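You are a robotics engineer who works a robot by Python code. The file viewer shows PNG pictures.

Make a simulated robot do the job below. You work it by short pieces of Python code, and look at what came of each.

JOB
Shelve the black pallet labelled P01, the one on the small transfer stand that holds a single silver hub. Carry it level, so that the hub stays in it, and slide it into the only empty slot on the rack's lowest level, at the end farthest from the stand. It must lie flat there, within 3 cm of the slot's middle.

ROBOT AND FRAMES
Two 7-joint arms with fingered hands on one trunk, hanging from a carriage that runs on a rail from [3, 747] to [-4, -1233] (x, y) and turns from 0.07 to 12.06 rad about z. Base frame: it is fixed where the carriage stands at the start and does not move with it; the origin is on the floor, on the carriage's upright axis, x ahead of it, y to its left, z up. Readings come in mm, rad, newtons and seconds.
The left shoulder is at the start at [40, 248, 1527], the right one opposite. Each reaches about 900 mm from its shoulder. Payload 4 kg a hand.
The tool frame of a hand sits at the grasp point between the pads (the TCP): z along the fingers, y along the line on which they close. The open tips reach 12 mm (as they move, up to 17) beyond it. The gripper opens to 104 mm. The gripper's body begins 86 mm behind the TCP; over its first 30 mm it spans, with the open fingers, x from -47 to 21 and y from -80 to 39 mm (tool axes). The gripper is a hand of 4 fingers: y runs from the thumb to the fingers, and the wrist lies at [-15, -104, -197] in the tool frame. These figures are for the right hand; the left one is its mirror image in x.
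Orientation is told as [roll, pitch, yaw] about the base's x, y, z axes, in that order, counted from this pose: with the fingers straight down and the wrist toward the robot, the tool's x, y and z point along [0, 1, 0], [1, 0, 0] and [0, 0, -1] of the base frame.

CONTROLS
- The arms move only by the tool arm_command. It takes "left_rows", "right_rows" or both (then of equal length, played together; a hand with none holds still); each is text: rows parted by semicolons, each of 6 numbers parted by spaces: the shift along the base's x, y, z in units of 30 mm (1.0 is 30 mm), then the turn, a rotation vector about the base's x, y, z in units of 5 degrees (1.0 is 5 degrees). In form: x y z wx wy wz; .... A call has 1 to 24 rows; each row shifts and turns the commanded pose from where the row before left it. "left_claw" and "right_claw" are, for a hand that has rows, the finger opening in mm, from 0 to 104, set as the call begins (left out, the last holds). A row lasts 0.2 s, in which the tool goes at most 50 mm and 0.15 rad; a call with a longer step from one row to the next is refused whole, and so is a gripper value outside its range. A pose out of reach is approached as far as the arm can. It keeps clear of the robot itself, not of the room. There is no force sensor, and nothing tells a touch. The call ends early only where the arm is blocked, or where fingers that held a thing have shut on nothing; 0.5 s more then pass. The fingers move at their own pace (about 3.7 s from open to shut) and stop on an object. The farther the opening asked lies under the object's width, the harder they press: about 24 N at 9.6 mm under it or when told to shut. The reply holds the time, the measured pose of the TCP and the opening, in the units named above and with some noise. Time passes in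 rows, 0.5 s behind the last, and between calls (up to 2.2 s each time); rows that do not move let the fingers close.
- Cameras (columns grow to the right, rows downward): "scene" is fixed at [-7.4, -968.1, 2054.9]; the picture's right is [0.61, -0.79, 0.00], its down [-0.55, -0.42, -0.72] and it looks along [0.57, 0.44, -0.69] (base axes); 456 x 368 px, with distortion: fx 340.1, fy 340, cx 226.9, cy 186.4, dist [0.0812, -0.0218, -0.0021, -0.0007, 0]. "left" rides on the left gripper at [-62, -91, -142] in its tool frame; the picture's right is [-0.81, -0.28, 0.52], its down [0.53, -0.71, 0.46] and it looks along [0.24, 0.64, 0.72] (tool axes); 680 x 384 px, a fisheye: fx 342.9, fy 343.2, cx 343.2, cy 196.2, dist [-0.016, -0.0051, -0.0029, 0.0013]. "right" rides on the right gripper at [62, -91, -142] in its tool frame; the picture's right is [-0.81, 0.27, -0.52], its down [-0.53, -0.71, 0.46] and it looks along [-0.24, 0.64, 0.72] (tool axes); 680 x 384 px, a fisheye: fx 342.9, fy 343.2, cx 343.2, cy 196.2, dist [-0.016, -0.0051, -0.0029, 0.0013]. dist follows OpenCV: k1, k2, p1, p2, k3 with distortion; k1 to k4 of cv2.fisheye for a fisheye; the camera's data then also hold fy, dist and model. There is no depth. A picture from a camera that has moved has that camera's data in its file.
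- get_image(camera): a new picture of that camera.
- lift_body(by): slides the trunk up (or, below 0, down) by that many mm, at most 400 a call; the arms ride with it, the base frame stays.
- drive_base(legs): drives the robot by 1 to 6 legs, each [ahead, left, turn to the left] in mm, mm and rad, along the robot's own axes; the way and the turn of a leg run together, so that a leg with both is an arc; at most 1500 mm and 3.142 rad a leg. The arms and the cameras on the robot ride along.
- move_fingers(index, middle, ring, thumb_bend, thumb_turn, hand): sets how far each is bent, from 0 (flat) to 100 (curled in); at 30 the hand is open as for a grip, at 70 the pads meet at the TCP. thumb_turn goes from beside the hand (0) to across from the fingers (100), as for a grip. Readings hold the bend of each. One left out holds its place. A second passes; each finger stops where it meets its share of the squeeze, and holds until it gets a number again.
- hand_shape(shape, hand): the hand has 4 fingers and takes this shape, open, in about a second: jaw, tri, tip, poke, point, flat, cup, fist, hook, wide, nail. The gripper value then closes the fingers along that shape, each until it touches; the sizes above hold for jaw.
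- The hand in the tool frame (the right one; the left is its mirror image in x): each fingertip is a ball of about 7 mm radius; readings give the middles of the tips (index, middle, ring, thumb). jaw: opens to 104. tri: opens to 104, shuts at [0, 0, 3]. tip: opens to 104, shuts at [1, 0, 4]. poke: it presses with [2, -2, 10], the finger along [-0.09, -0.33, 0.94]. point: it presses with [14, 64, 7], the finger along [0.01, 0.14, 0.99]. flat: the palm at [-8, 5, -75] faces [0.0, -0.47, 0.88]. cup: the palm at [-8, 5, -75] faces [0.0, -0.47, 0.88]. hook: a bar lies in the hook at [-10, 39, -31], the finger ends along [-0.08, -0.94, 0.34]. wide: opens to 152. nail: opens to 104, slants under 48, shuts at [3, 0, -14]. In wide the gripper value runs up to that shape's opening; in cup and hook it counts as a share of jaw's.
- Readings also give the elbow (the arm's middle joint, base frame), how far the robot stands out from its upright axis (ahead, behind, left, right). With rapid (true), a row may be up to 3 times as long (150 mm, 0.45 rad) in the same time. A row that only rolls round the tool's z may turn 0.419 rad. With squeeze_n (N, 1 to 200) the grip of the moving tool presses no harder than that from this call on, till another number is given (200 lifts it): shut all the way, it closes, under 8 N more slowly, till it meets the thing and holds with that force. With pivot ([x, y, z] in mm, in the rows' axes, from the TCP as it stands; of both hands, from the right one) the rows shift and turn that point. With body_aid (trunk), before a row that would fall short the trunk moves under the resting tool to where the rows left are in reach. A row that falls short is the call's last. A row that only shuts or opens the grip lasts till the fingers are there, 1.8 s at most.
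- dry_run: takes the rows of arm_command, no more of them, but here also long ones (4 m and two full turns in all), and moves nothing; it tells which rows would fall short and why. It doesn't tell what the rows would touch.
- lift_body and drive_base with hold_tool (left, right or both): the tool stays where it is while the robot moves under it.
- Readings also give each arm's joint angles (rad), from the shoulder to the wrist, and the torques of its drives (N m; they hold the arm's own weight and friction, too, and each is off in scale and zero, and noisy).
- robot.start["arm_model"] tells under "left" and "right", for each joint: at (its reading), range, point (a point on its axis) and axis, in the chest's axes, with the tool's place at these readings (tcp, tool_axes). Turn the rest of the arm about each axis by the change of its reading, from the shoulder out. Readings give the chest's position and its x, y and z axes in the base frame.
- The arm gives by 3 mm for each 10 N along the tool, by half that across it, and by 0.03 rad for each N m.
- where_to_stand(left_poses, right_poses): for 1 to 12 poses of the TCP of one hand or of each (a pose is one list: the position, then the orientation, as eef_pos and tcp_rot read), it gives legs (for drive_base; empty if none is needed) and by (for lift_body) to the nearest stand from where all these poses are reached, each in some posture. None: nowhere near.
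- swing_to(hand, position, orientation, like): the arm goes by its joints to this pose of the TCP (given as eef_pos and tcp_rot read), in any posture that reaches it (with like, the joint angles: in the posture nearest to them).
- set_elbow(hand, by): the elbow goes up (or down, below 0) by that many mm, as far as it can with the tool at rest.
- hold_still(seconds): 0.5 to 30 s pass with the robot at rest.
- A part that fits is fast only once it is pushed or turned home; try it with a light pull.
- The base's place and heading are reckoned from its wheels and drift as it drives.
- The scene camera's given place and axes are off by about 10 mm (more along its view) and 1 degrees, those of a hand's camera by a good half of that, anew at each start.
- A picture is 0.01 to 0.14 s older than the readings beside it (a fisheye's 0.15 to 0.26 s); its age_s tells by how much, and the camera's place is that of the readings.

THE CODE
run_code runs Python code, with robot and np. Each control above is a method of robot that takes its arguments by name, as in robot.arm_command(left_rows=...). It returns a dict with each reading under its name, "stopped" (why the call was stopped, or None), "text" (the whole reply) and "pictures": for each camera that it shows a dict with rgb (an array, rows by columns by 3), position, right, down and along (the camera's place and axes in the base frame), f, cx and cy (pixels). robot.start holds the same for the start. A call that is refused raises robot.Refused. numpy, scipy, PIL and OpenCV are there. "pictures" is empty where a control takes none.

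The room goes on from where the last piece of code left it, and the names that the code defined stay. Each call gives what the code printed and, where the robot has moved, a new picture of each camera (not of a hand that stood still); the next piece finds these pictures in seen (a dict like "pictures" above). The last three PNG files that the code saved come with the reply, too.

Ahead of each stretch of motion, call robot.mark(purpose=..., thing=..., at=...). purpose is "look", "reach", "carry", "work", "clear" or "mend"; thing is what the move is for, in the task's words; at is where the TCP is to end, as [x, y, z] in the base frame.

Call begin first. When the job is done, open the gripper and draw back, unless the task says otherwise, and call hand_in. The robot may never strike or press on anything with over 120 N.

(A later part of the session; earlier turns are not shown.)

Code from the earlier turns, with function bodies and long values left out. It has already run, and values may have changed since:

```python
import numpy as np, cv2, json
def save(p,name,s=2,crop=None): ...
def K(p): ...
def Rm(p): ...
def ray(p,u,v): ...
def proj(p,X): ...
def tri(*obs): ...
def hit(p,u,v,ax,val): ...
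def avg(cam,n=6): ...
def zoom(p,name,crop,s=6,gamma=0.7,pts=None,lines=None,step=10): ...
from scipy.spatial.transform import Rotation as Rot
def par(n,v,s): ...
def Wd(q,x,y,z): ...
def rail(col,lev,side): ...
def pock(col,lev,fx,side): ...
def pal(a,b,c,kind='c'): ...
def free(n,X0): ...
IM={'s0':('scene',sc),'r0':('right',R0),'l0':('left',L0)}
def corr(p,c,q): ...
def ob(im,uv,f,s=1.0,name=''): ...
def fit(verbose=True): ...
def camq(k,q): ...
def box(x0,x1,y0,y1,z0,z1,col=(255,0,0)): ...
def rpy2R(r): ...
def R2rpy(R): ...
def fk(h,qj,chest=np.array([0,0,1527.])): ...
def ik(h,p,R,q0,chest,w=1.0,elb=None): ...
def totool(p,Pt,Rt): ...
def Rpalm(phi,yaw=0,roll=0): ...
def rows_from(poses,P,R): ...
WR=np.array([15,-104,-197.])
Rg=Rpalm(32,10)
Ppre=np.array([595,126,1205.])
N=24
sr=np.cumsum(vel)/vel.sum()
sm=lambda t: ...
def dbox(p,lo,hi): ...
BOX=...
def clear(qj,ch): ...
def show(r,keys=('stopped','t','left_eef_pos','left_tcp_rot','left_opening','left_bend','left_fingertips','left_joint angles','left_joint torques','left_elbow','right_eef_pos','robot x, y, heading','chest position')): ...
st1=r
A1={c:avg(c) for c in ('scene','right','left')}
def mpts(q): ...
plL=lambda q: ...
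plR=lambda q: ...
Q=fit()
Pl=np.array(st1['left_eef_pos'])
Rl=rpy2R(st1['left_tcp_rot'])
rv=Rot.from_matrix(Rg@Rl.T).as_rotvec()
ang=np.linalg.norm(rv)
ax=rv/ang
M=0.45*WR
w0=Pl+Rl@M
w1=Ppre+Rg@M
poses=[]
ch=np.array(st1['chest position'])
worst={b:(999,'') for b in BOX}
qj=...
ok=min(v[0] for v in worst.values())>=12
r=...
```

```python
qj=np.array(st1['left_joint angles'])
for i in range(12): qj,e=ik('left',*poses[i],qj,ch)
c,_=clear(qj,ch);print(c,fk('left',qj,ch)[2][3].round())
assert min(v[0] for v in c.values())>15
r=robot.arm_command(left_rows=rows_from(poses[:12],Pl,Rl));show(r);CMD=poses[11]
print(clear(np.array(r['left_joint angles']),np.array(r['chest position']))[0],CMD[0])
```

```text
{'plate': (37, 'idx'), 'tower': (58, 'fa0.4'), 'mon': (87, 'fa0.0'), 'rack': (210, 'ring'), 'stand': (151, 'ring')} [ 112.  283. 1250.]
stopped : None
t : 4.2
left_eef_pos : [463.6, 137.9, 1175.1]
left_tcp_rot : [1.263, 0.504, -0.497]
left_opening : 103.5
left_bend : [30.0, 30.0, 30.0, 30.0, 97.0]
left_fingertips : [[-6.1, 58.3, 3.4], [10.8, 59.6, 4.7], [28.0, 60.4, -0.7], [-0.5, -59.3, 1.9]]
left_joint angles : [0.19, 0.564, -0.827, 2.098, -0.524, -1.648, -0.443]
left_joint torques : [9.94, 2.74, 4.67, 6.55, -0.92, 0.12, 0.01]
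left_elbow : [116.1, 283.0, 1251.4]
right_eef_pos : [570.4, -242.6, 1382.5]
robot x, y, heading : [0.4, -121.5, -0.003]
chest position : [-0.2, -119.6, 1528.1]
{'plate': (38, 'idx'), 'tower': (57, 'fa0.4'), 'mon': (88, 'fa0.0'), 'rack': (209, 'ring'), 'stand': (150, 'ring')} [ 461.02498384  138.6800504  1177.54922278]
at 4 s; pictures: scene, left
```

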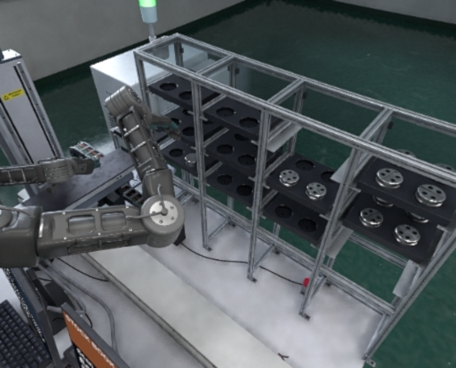

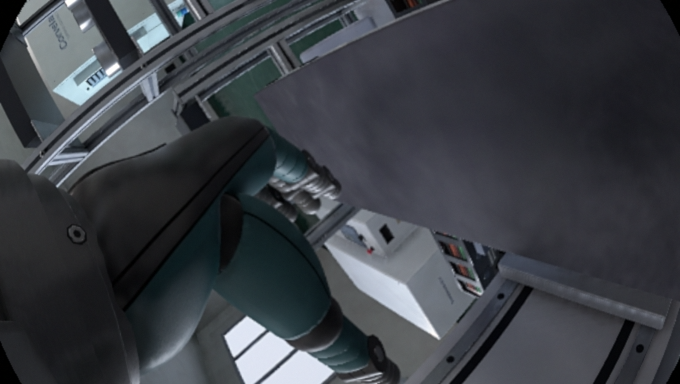

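```python
st2=r;A2={'left':avg('left',4)}
q0=np.array(r['left_joint angles']);ch=np.array(r['chest position'])
q1,e=ik('left',Ppre,Rg,np.array([-0.1,0.1,-0.2,1.7,-1.2,-0.4,-1.9]),ch,elb=150)
print(q1.round(3),fk('left',q1,ch)[2][3].round())
for t in np.linspace(0,1,11):
    c,P=clear(q0+(q1-q0)*t,ch);print(round(t,1),P.round(),c)
qq=q1
for t in np.linspace(0,1,5)[1:]:
    qq,e=ik('left',Ppre+t*np.array([110,0,-20]),Rg,qq,ch);print(qq.round(2),fk('left',qq,ch)[2][3].round(),clear(qq,ch)[0])
```

```text
[-0.109  0.086 -0.215  1.744 -1.187 -0.423 -1.887] [  34.  150. 1203.]
0.0 [ 463.  139. 1178.] {'plate': (38, 'idx'), 'tower': (57, 'fa0.4'), 'mon': (88, 'fa0.0'), 'rack': (209, 'ring'), 'stand': (150, 'ring')}
0.1 [ 489.  136. 1188.] {'plate': (47, 'idx'), 'tower': (60, 'fa0.4'), 'mon': (78, 'fa0.0'), 'rack': (186, 'ring'), 'stand': (126, 'ring')}
0.2 [ 513.  134. 1199.] {'plate': (56, 'idx'), 'tower': (63, 'fa0.4'), 'mon': (70, 'fa0.0'), 'rack': (168, 'ring'), 'stand': (106, 'ring')}
0.3 [ 534.  134. 1209.] {'plate': (64, 'idx'), 'tower': (67, 'fa0.4'), 'mon': (63, 'fa0.0'), 'rack': (154, 'ring'), 'stand': (90, 'ring')}
0.4 [ 551.  134. 1218.] {'plate': (71, 'idx'), 'tower': (71, 'fa0.4'), 'mon': (57, 'fa0.0'), 'rack': (145, 'ring'), 'stand': (78, 'ring')}
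0.5 [ 566.  135. 1225.] {'plate': (74, 'kn1'), 'tower': (76, 'fa0.4'), 'mon': (52, 'fa0.0'), 'rack': (140, 'ring'), 'stand': (68, 'ring')}
0.6 [ 577.  136. 1229.] {'plate': (72, 'kn1'), 'tower': (80, 'fa0.6'), 'mon': (48, 'fa0.0'), 'rack': (137, 'ring'), 'stand': (59, 'ring')}
0.7 [ 586.  136. 1230.] {'plate': (68, 'kn1'), 'tower': (75, 'cam'), 'mon': (45, 'fa0.0'), 'rack': (137, 'ring'), 'stand': (51, 'ring')}
0.8 [ 592.  134. 1227.] {'plate': (61, 'kn1'), 'tower': (64, 'cam'), 'mon': (43, 'fa0.1'), 'rack': (138, 'ring'), 'stand': (44, 'ring')}
0.9 [ 595.  131. 1218.] {'plate': (51, 'wrist'), 'tower': (56, 'cam'), 'mon': (39, 'fa0.1'), 'rack': (140, 'ring'), 'stand': (40, 'ring')}
1.0 [ 595.  126. 1205.] {'plate': (33, 'wrist'), 'tower': (50, 'cam'), 'mon': (36, 'fa0.1'), 'rack': (141, 'ring'), 'stand': (43, 'ring')}
[-0.03  0.07 -0.21  1.64 -1.21 -0.41 -1.86] [  61.  145. 1203.] {'plate': (28, 'wrist'), 'tower': (50, 'cam'), 'mon': (36, 'fa0.1'), 'rack': (135, 'ring'), 'stand': (15, 'ring')}
[ 0.06  0.05 -0.2   1.54 -1.25 -0.39 -1.82] [  88.  140. 1206.] {'plate': (23, 'wrist'), 'tower': (51, 'cam'), 'mon': (40, 'fa0.1'), 'rack': (124, 'kn2'), 'stand': (-8, 'idx')}
[ 0.14  0.04 -0.2   1.42 -1.31 -0.37 -1.75] [ 116.  136. 1211.] {'plate': (18, 'wrist'), 'tower': (58, 'cam'), 'mon': (46, 'fa0.0'), 'rack': (113, 'kn2'), 'stand': (-8, 'idx')}
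[ 0.24  0.04 -0.21  1.29 -1.39 -0.36 -1.64] [ 145.  135. 1220.] {'plate': (13, 'wrist'), 'tower': (73, 'cam'), 'mon': (59, 'fa0.0'), 'rack': (107, 'kn2'), 'stand': (-9, 'thumb')}
at 4 s; pictures: none, as the robot has not moved
```

```python
cs=camq('s0',Q)
for z in (1050,1075,1100,1125,1150):
    t=hit(cs,57,304,2,z);b=hit(cs,74,366,1,t[1]);b2=hit(cs,74,366,0,t[0]);print(z,t,b,b2)
zoom(cs,'a.png',(0,225,140,368),9,gamma=0.55)
zoom(camq('l1',Q),'b.png',(500,230,680,384),6,gamma=0.55)
```

```text
1050 [  83.4 -247.3 1050. ] [  19.7 -247.3  677.6] [   83.4  1638.3 -2899.2]
1075 [  81.2 -265.4 1075. ] [  19.1 -265.4  711.9] [   81.2  1573.1 -2775.6]
1100 [  79.1 -283.4 1100. ] [  18.5 -283.4  746.1] [   79.1  1510.9 -2657.6]
1125 [  76.9 -301.4 1125. ] [  17.9 -301.4  780.2] [   76.9  1445.8 -2534. ]
1150 [  74.7 -319.4 1150. ] [  17.3 -319.4  814.4] [   74.7  1380.6 -2410.4]
at 4 s; pictures: a.png, b.png
```

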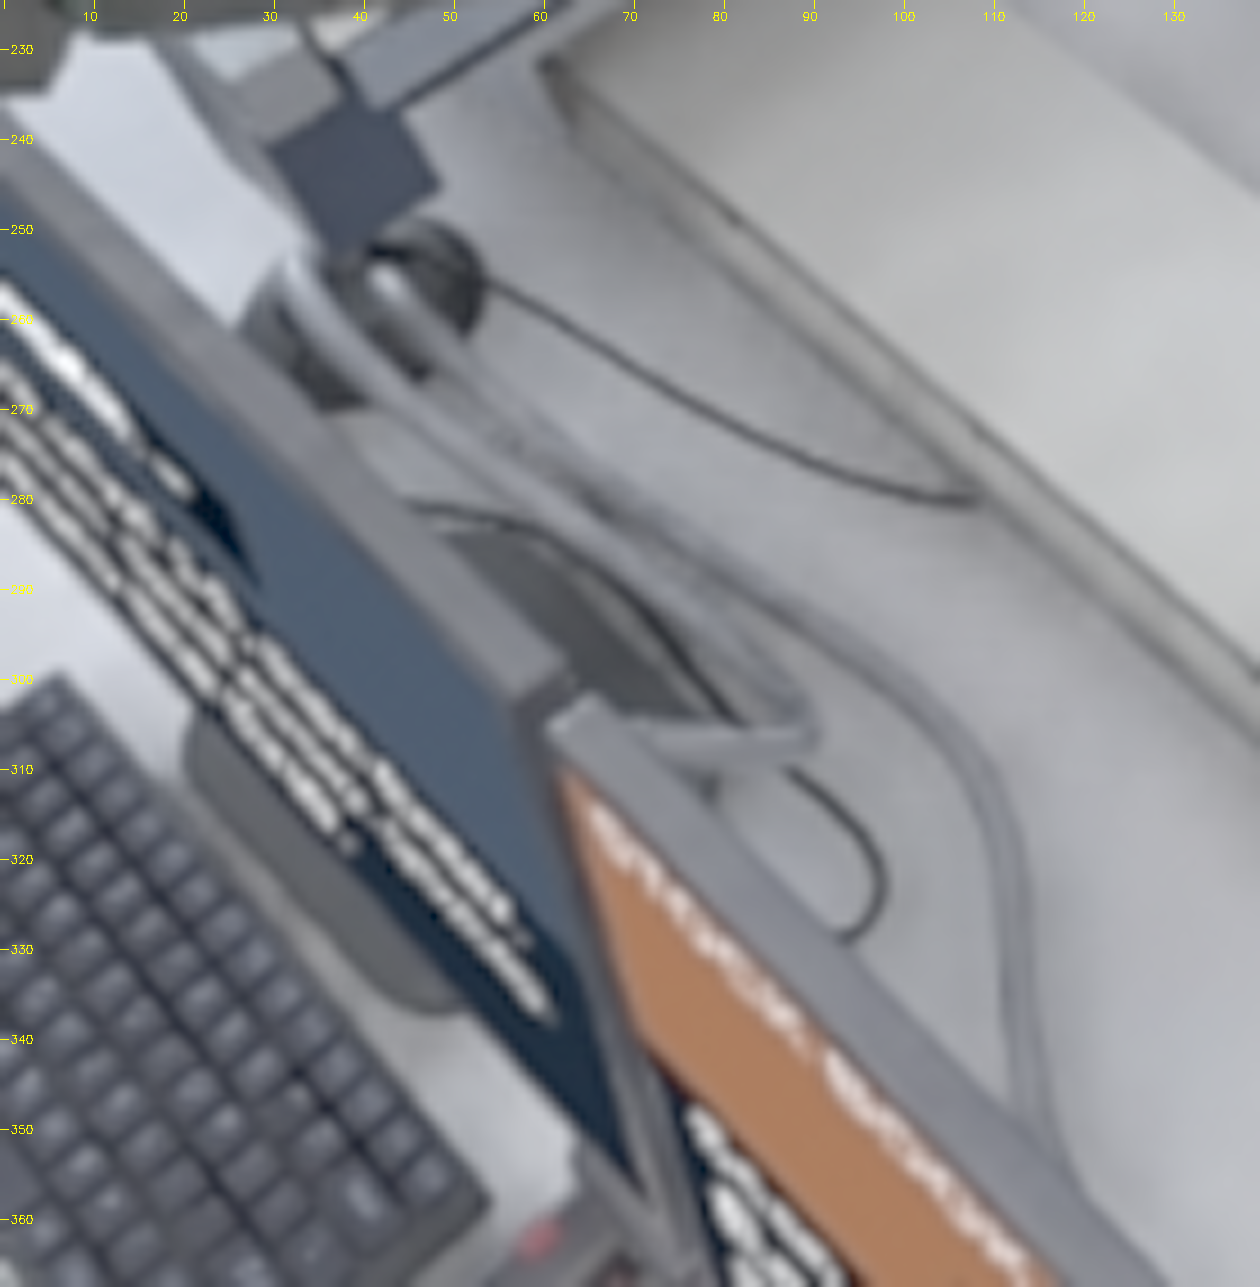

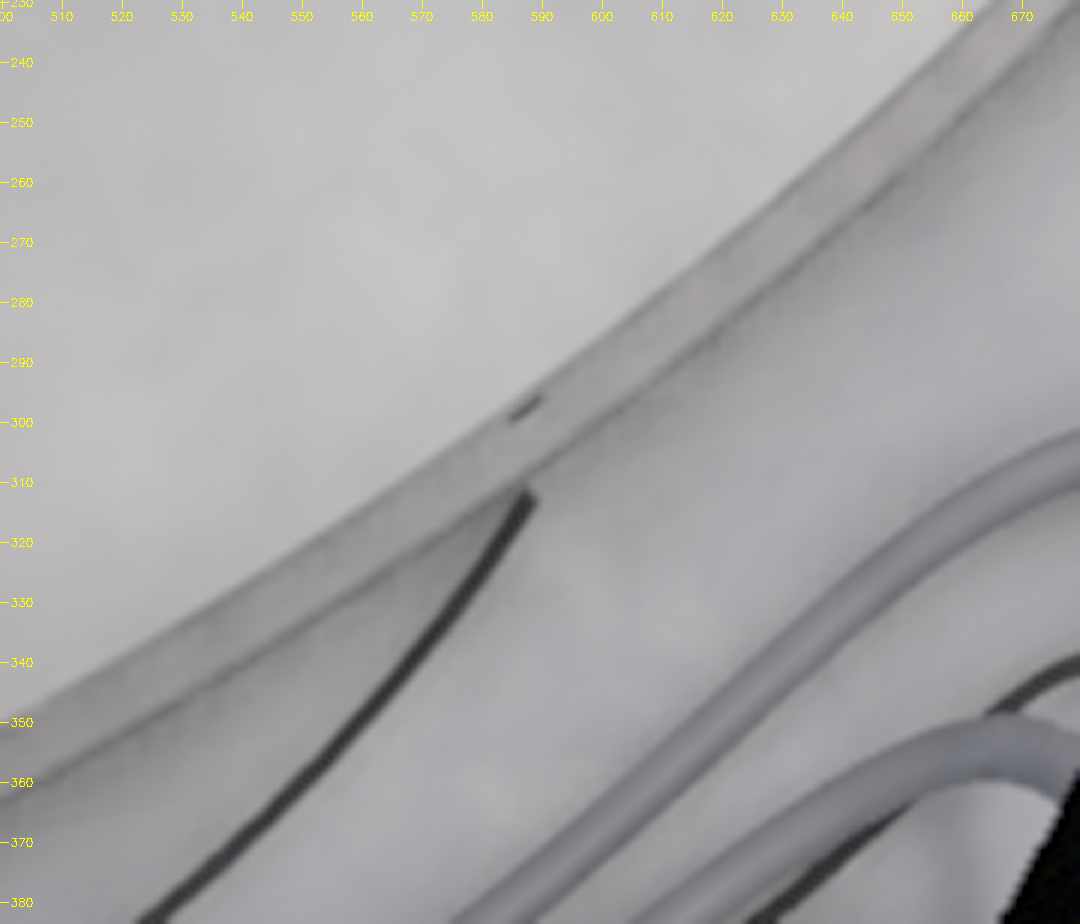

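```python
BOX['mon']=([65,-900,750],[100,270,1150])
ch2=ch+[0,0,50]
q1,e=ik('left',Ppre,Rg,np.array([-0.1,0.1,-0.2,1.6,-1.7,-0.4,-1.4]),ch2,elb=155)
print(q1.round(3),fk('left',q1,ch2)[2][3].round())
worst={b:(999,'') for b in BOX}
for t in np.linspace(0,1,21):
    c,P=clear(q0+(q1-q0)*t,ch2)
    for b in BOX: worst[b]=min(worst[b],c[b])
print(worst)
assert min(v[0] for v in worst.values())>25
r=robot.lift_body(by=50);print(r['stopped'],r['chest position'])
r=robot.swing_to(hand='left',position=Ppre.tolist(),orientation=R2rpy(Rg).tolist(),like=q1.tolist());show(r)
```

```text
[-0.088  0.103 -0.245  1.585 -1.493 -0.419 -1.53 ] [  41.  155. 1253.]
{'plate': (33, 'wrist'), 'tower': (50, 'cam'), 'mon': (38, 'fa0.3'), 'rack': (141, 'ring'), 'stand': (40, 'ring')}
None [-1.0, -119.9, 1577.3]
stopped : stopped (left hand): the arm was blocked; the commanded pose is now the measured one
t : 9.7
left_eef_pos : [605.7, 127.5, 1231.8]
left_tcp_rot : [-3.14, 0.982, 0.178]
left_opening : 103.8
left_bend : [30.0, 30.0, 30.0, 30.0, 97.0]
left_fingertips : [[-6.1, 58.3, 3.4], [10.8, 59.6, 4.7], [28.0, 60.4, -0.7], [-0.5, -59.3, 1.9]]
left_joint angles : [-0.068, 0.113, -0.239, 1.63, -1.415, -0.421, -1.614]
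left_joint torques : [8.95, 0.58, 0.81, 7.86, -0.65, 0.01, -0.05]
left_elbow : [49.3, 158.9, 1252.1]
right_eef_pos : [572.0, -242.3, 1434.8]
robot x, y, heading : [0.4, -121.5, -0.003]
chest position : [-1.1, -120.0, 1577.3]
at 10 s; pictures: scene, right, left
```

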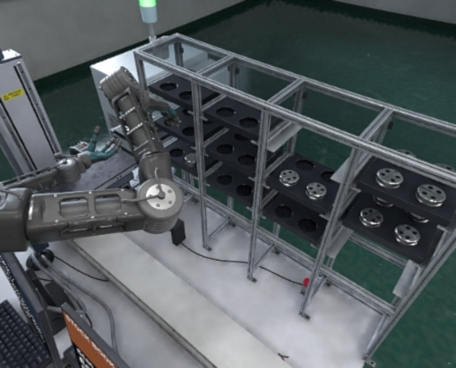

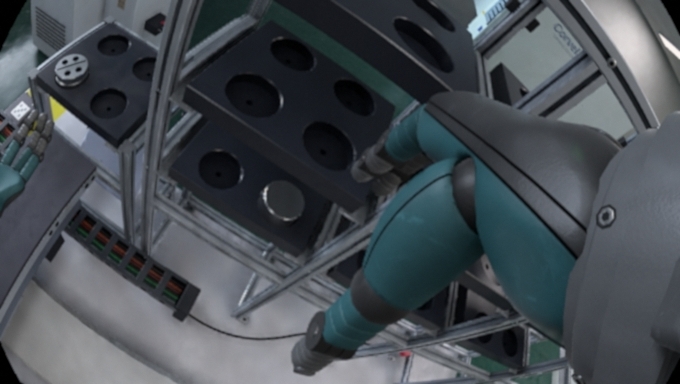

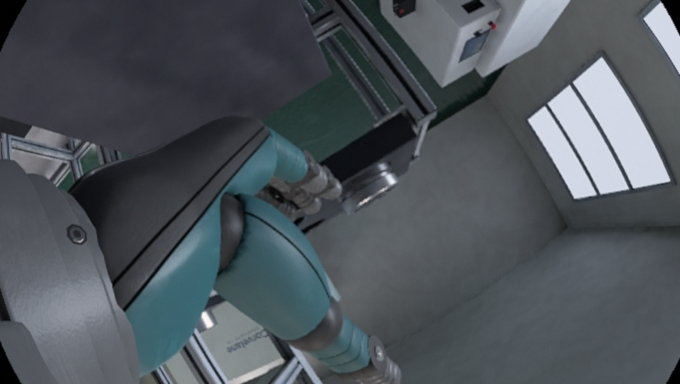

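```python
st3=r;print(r['text'])
A3={c:avg(c) for c in ('scene','right','left')}
IM['r3']=('right',A3['right']);IM['l3']=('left',A3['left']);IM['s3']=('scene',A3['scene']);IM['l2']=('left',A2['left'])
P,R,pts,axs=fk('left',r['left_joint angles'],np.array(r['chest position']));print(P,pts.round(),axs.round(2))
cs3=camq('s3',Q)
L=box(228,669,43,183,1098,1098)+[(pts[3],pts[4],(0,255,0)),(pts[4],pts[5],(0,255,0)),(pts[5]-60*axs[5],pts[5]+60*axs[5],(0,255,255))]
zoom(cs3,'a.png',(0,110,150,290),7,gamma=0.6,lines=L)
zoom(cs3,'b.png',(0,110,150,290),7,gamma=0.6)
zoom(camq('s1',Q),'c.png',(0,110,150,290),7,gamma=0.6,lines=L[:12])
```

```text
t: 9.7
left_eef_pos: [605.7, 127.5, 1231.8]
left_tcp_rot: [-3.14, 0.982, 0.178]
left_opening: 103.8
left_shape: jaw
left_bend: [30.0, 30.0, 30.0, 30.0, 97.0]
left_fingertips: [[-6.1, 58.3, 3.4], [10.8, 59.6, 4.7], [28.0, 60.4, -0.7], [-0.5, -59.3, 1.9]]
left_joint angles: [-0.068, 0.113, -0.239, 1.63, -1.415, -0.421, -1.614]
left_joint torques: [8.95, 0.58, 0.81, 7.86, -0.65, 0.01, -0.05]
left_elbow: [49.3, 158.9, 1252.1]
right_eef_pos: [572.0, -242.3, 1434.8]
right_tcp_rot: [-0.002, 0.0, -0.002]
right_opening: 103.7
right_shape: jaw
right_bend: [30.0, 30.0, 30.0, 30.0, 97.0]
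right_fingertips: [[5.3, 57.7, 3.0], [-10.7, 59.0, 3.3], [-28.0, 59.1, -0.2], [-0.5, -58.9, 2.0]]
right_joint angles: [1.267, 0.656, -1.068, 1.895, -2.293, 1.628, -2.119]
right_joint torques: [17.04, 0.31, 8.91, 1.79, -0.64, -0.34, 0.05]
right_elbow: [304.8, -546.6, 1511.1]
trunk travel left (down, up): [-699.0, 64.0]
robot x, y, heading: [0.4, -121.5, -0.003]
stands out: [652.0, 94.0, 339.0, 502.0]
chest position: [-1.1, -120.0, 1577.3]
chest axes: [[1.0, -0.0024, 0.0], [0.0024, 1.0, 0.0], [0.0, 0.0, 1.0]]
stopped (left hand): the arm was blocked; the commanded pose is now the measured one
[ 603.29123242  129.66357331 1233.17631251] [[  39.   56. 1577.]
 [  39.  128. 1577.]
 [  32.  139. 1481.]
 [  47.  158. 1253.]
 [ 156.  134. 1218.]
 [ 387.   76. 1210.]
 [ 441.   86. 1207.]] [[ 0.   -1.    0.  ]
 [ 1.    0.   -0.07]
 [ 0.07 -0.11  0.99]
 [-0.24 -0.97 -0.09]
 [-0.97  0.24  0.03]
 [-0.05 -0.05 -1.  ]
 [-0.98 -0.18  0.06]]
at 10 s; pictures: a.png, b.png, c.png
```

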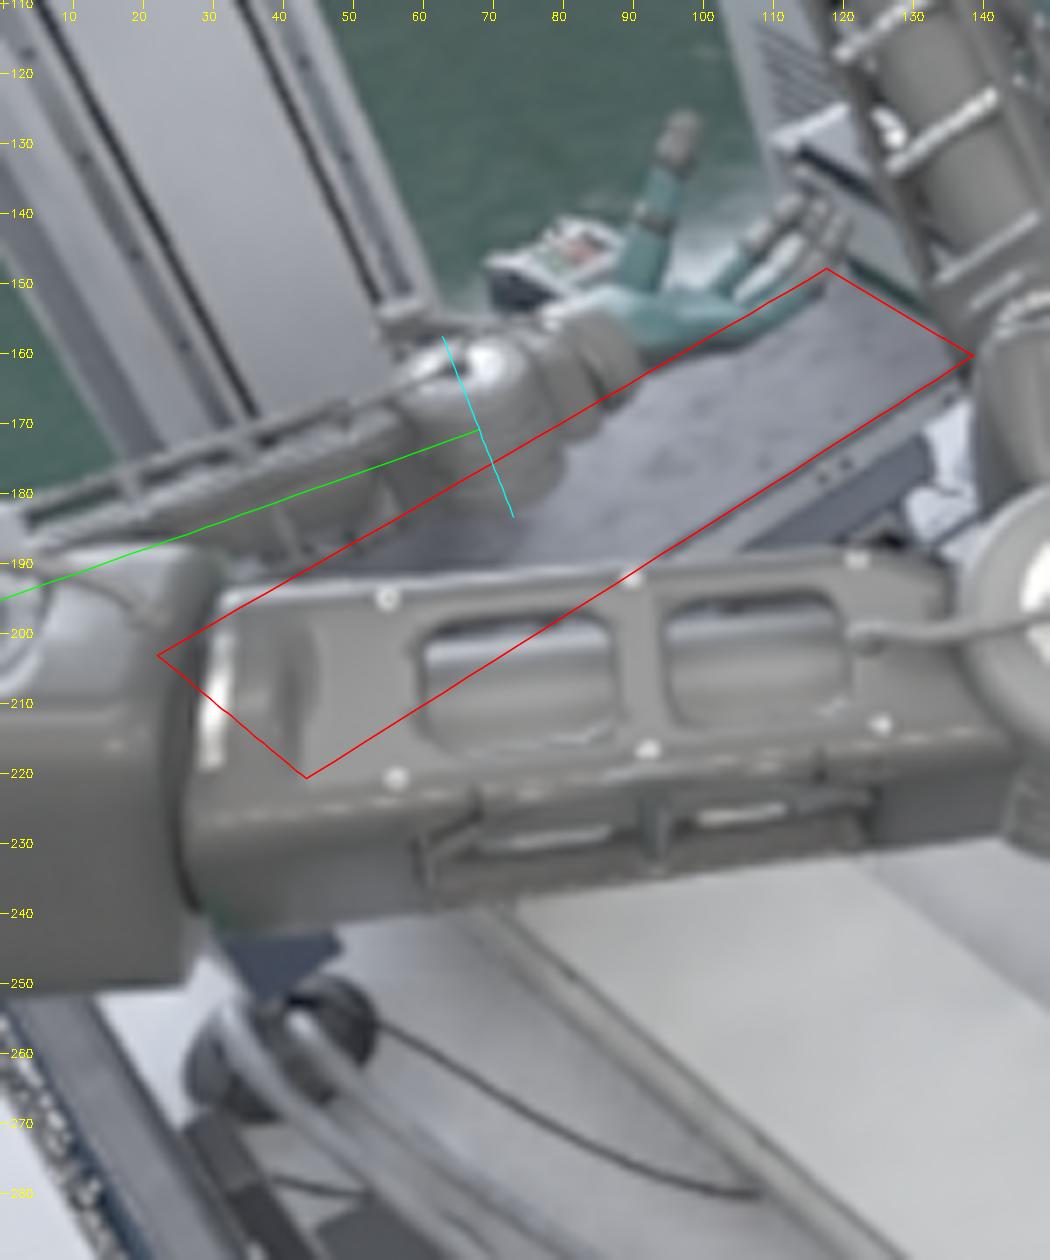

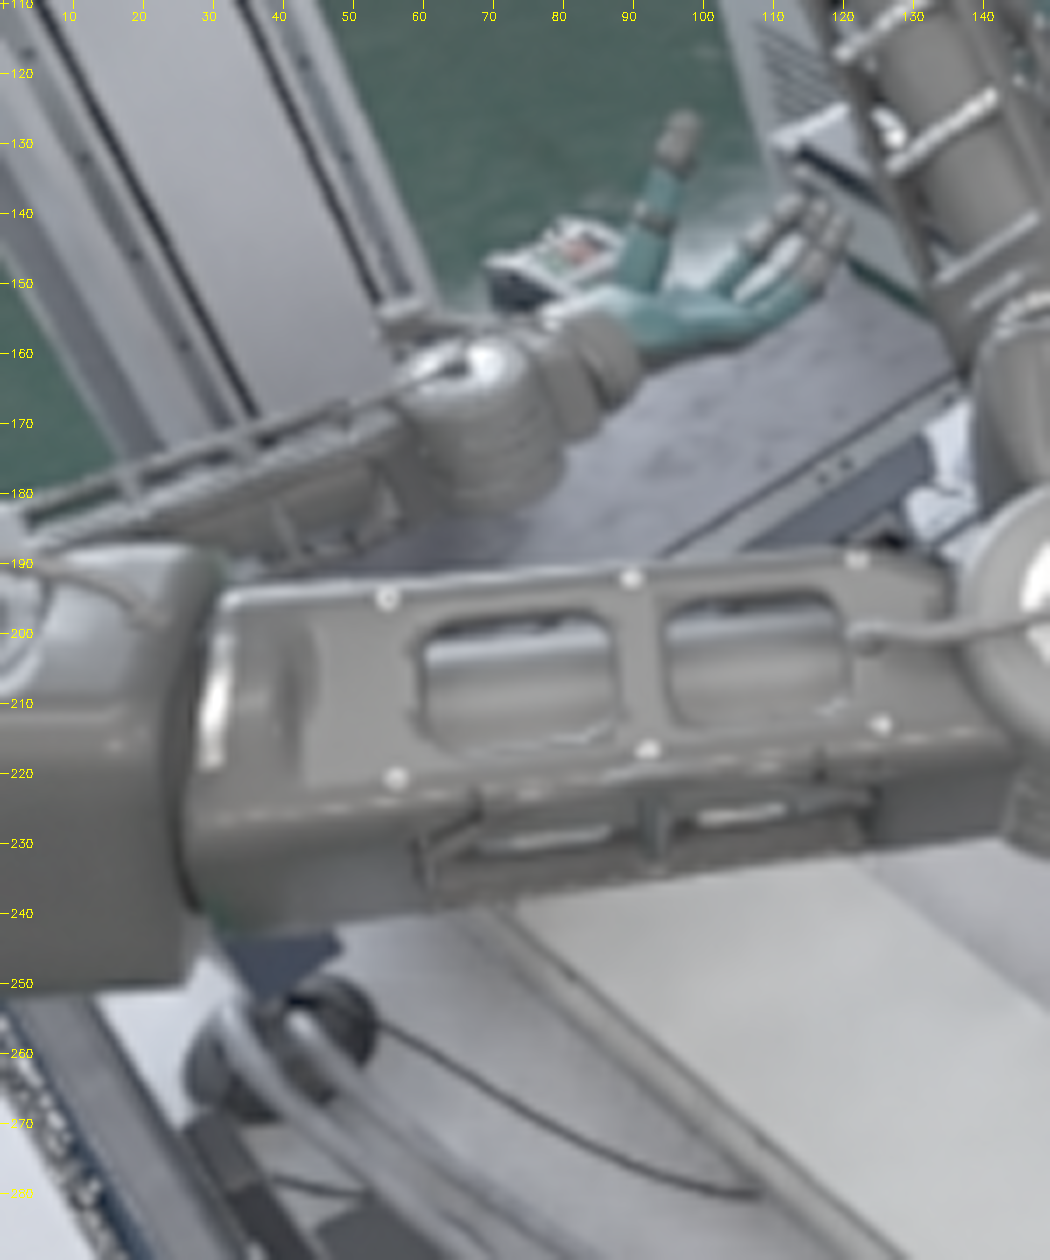

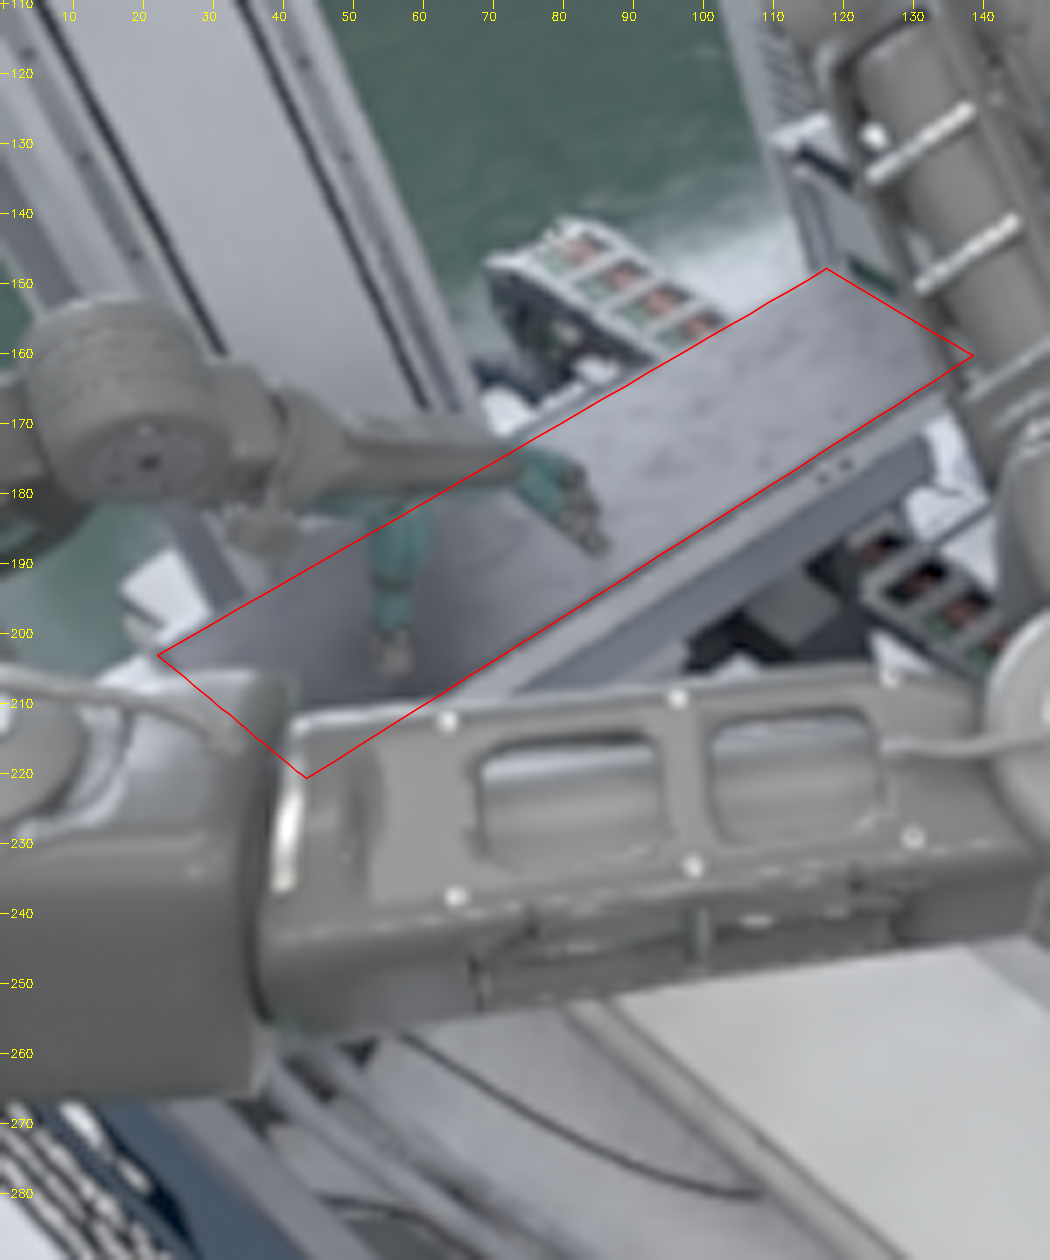

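```python
zoom(cs3,'a.png',(0,225,140,368),9,gamma=0.55)
zoom(camq('s0',Q),'b.png',(0,225,140,368),9,gamma=0.55)
zoom(camq('l3',Q),'c.png',(0,0,680,384),2.2,gamma=0.7,step=40)
```

```text
at 10 s; pictures: a.png, b.png, c.png
```

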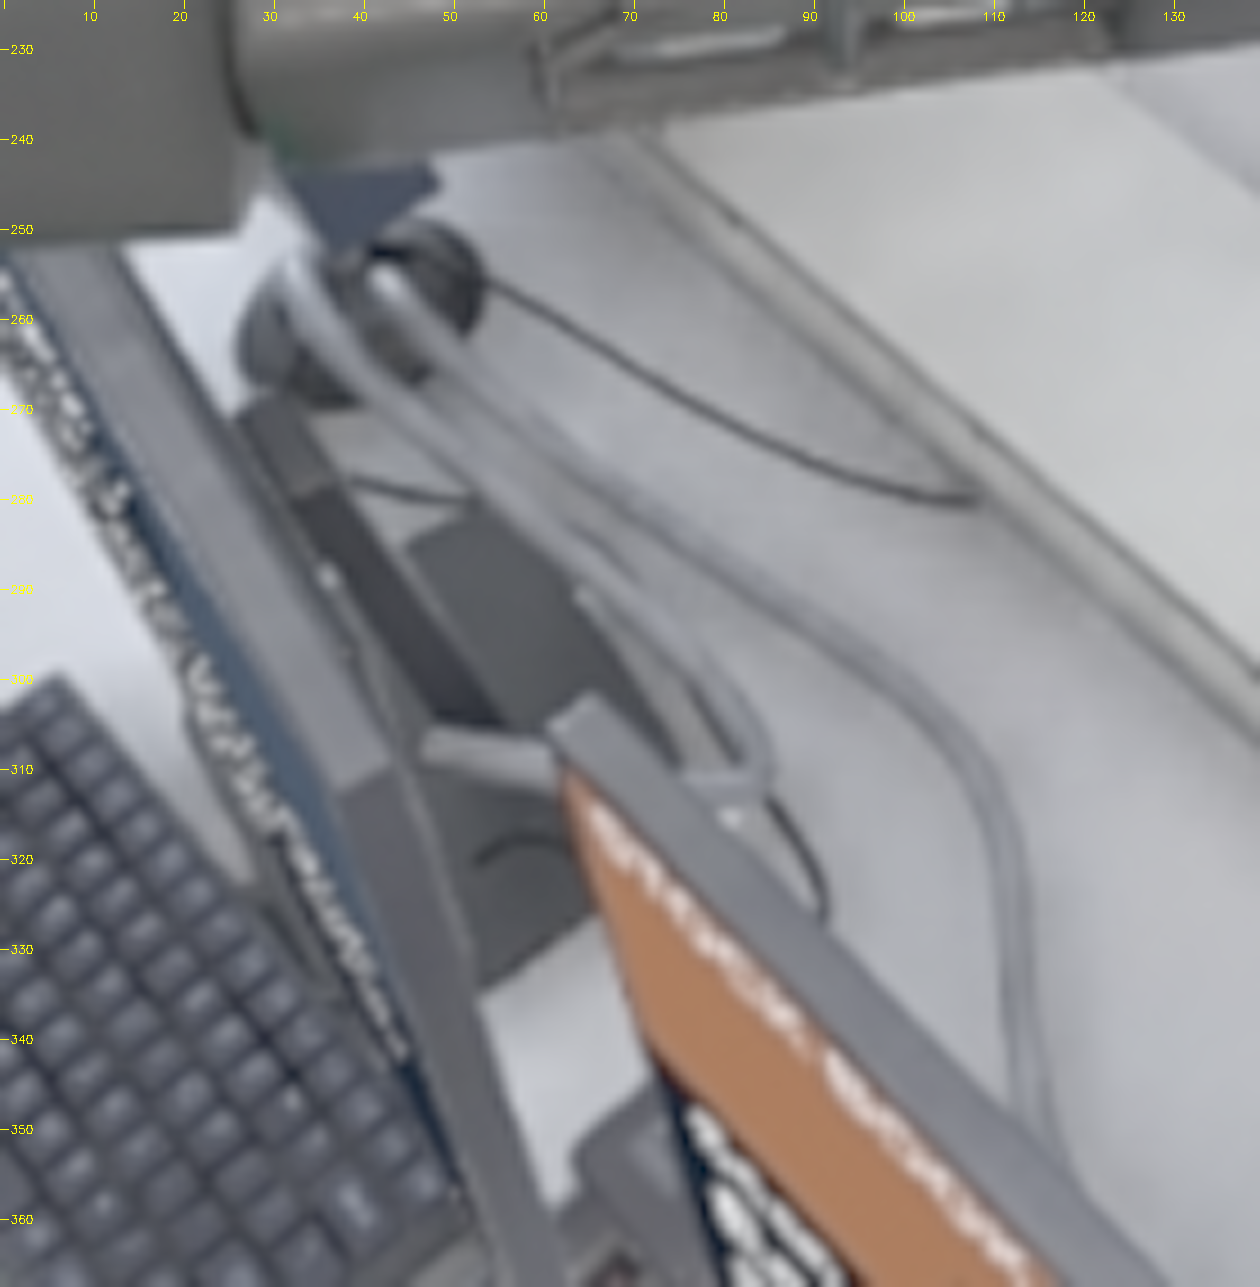

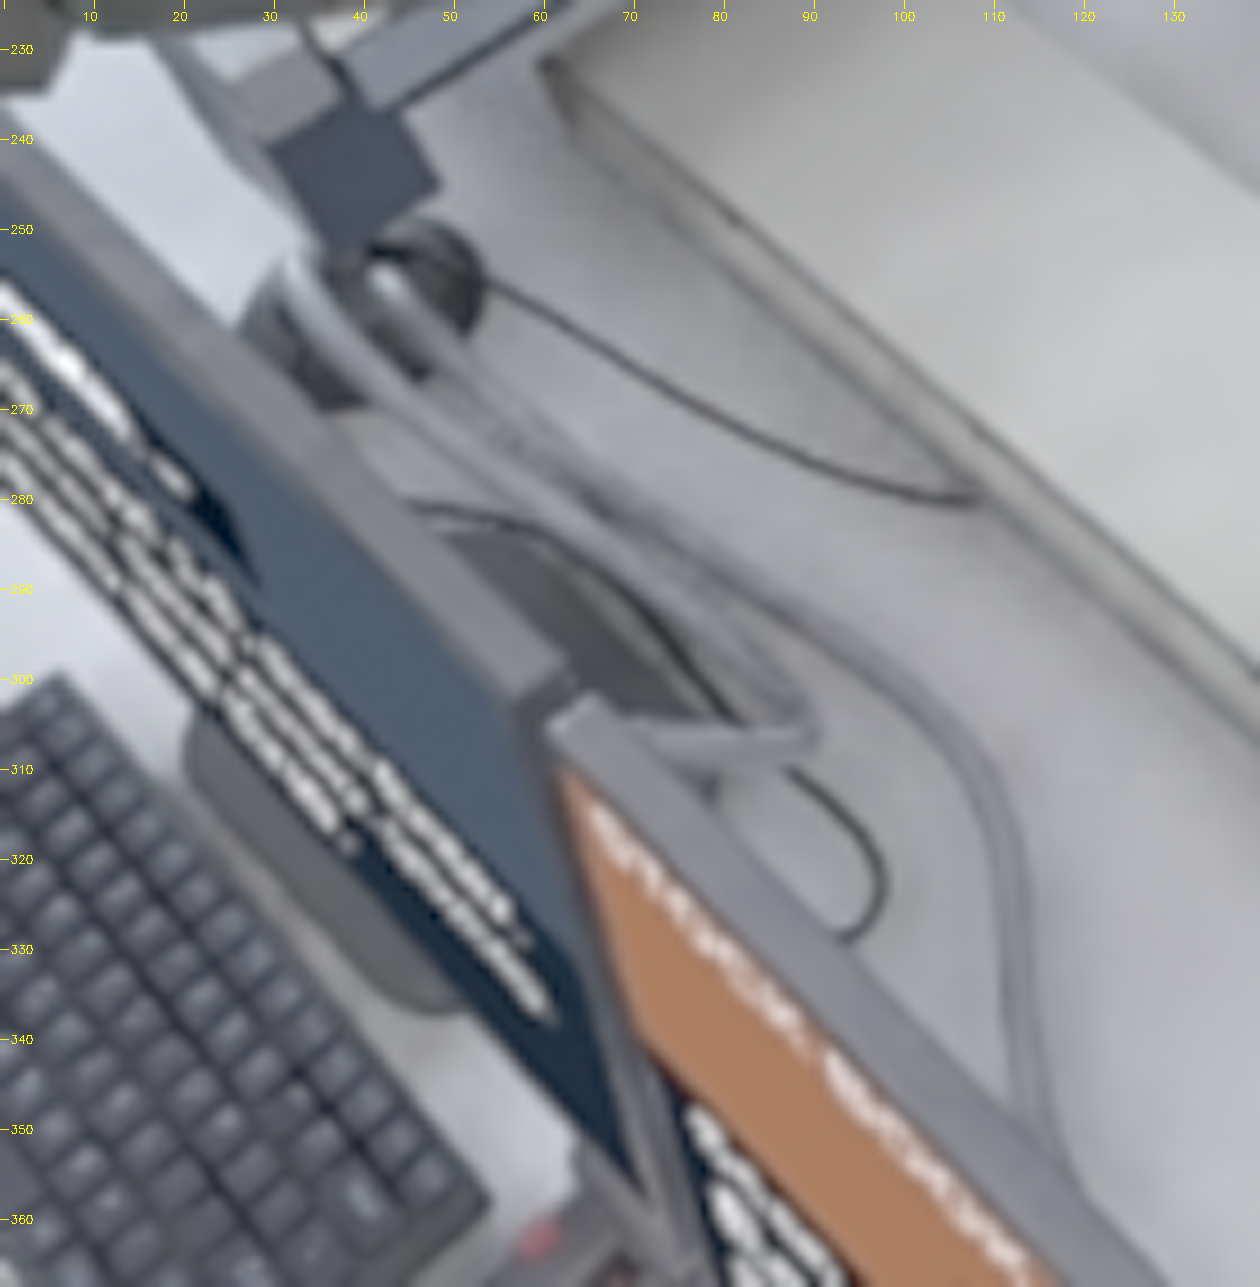

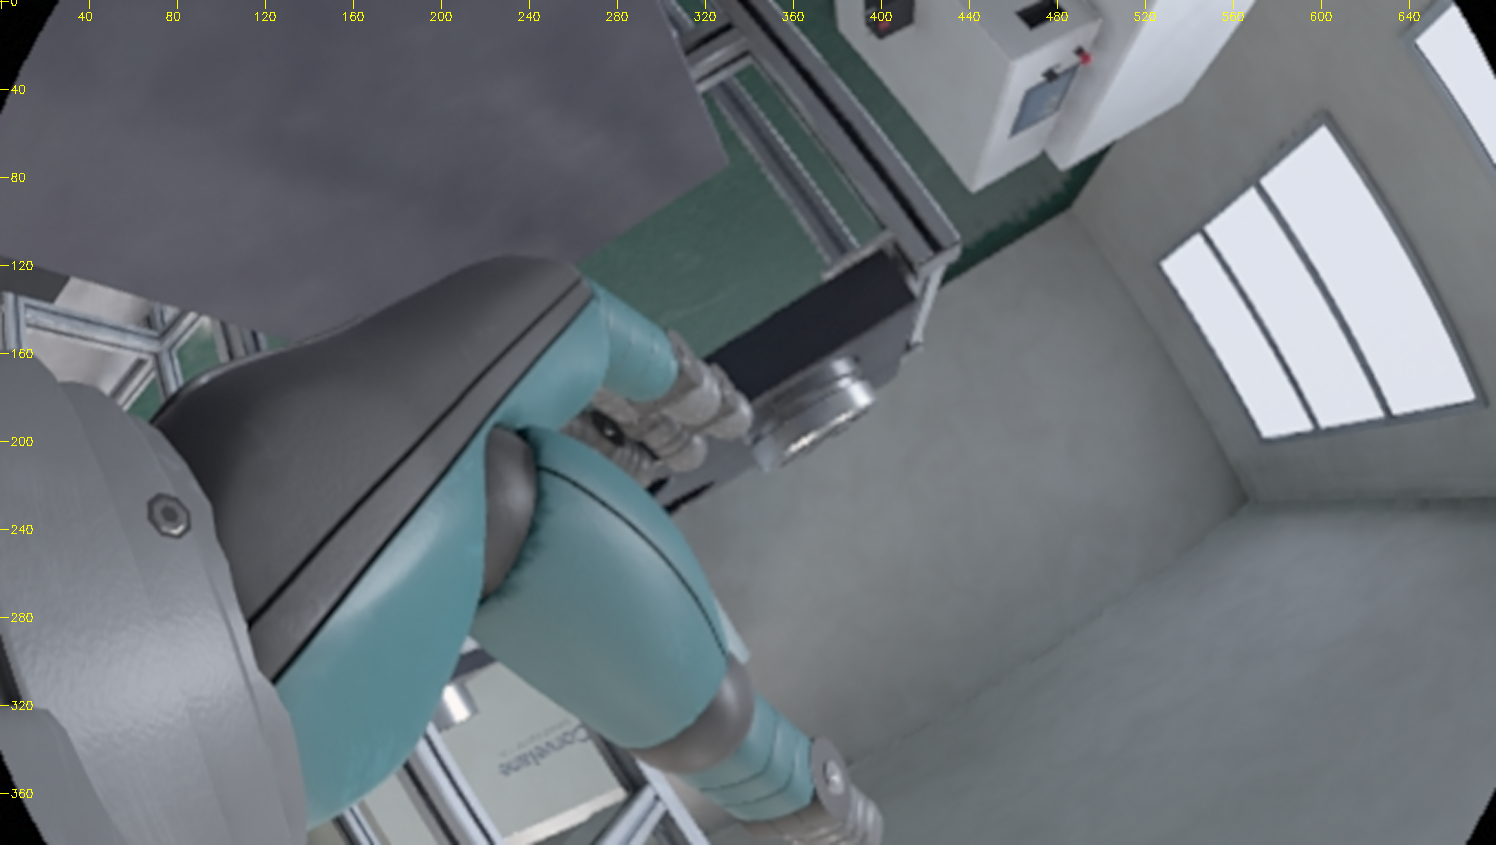

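```python
robot.mark(purpose='mend',thing='lift the forearm clear of the monitor',at=[606,128,1290])
r=robot.lift_body(by=58);show(r);st4=r
A4={c:avg(c) for c in ('scene','right','left')}
IM['r4']=('right',A4['right']);IM['l4']=('left',A4['left']);IM['s4']=('scene',A4['scene'])
zoom(camq('s4',Q),'a.png',(0,225,140,368),9,gamma=0.55)
zoom(camq('s4',Q),'b.png',(0,100,150,270),7,gamma=0.6)
```

```text
stopped : None
t : 11.1
left_eef_pos : [603.8, 127.7, 1291.2]
left_tcp_rot : [-3.14, 0.98, 0.178]
left_opening : 103.8
left_bend : [30.0, 30.0, 30.0, 30.0, 97.0]
left_fingertips : [[-6.1, 58.3, 3.4], [10.8, 59.6, 4.7], [28.0, 60.4, -0.7], [-0.5, -59.3, 1.9]]
left_joint angles : [-0.07, 0.113, -0.237, 1.632, -1.412, -0.421, -1.62]
left_joint torques : [8.31, -0.08, 1.22, 8.37, -0.48, 0.06, -0.12]
left_elbow : [49.4, 160.0, 1311.5]
right_eef_pos : [571.5, -243.2, 1491.0]
robot x, y, heading : [0.4, -121.5, -0.003]
chest position : [0.7, -121.1, 1635.1]
at 11 s; pictures: scene, right, left, a.png, b.png
```

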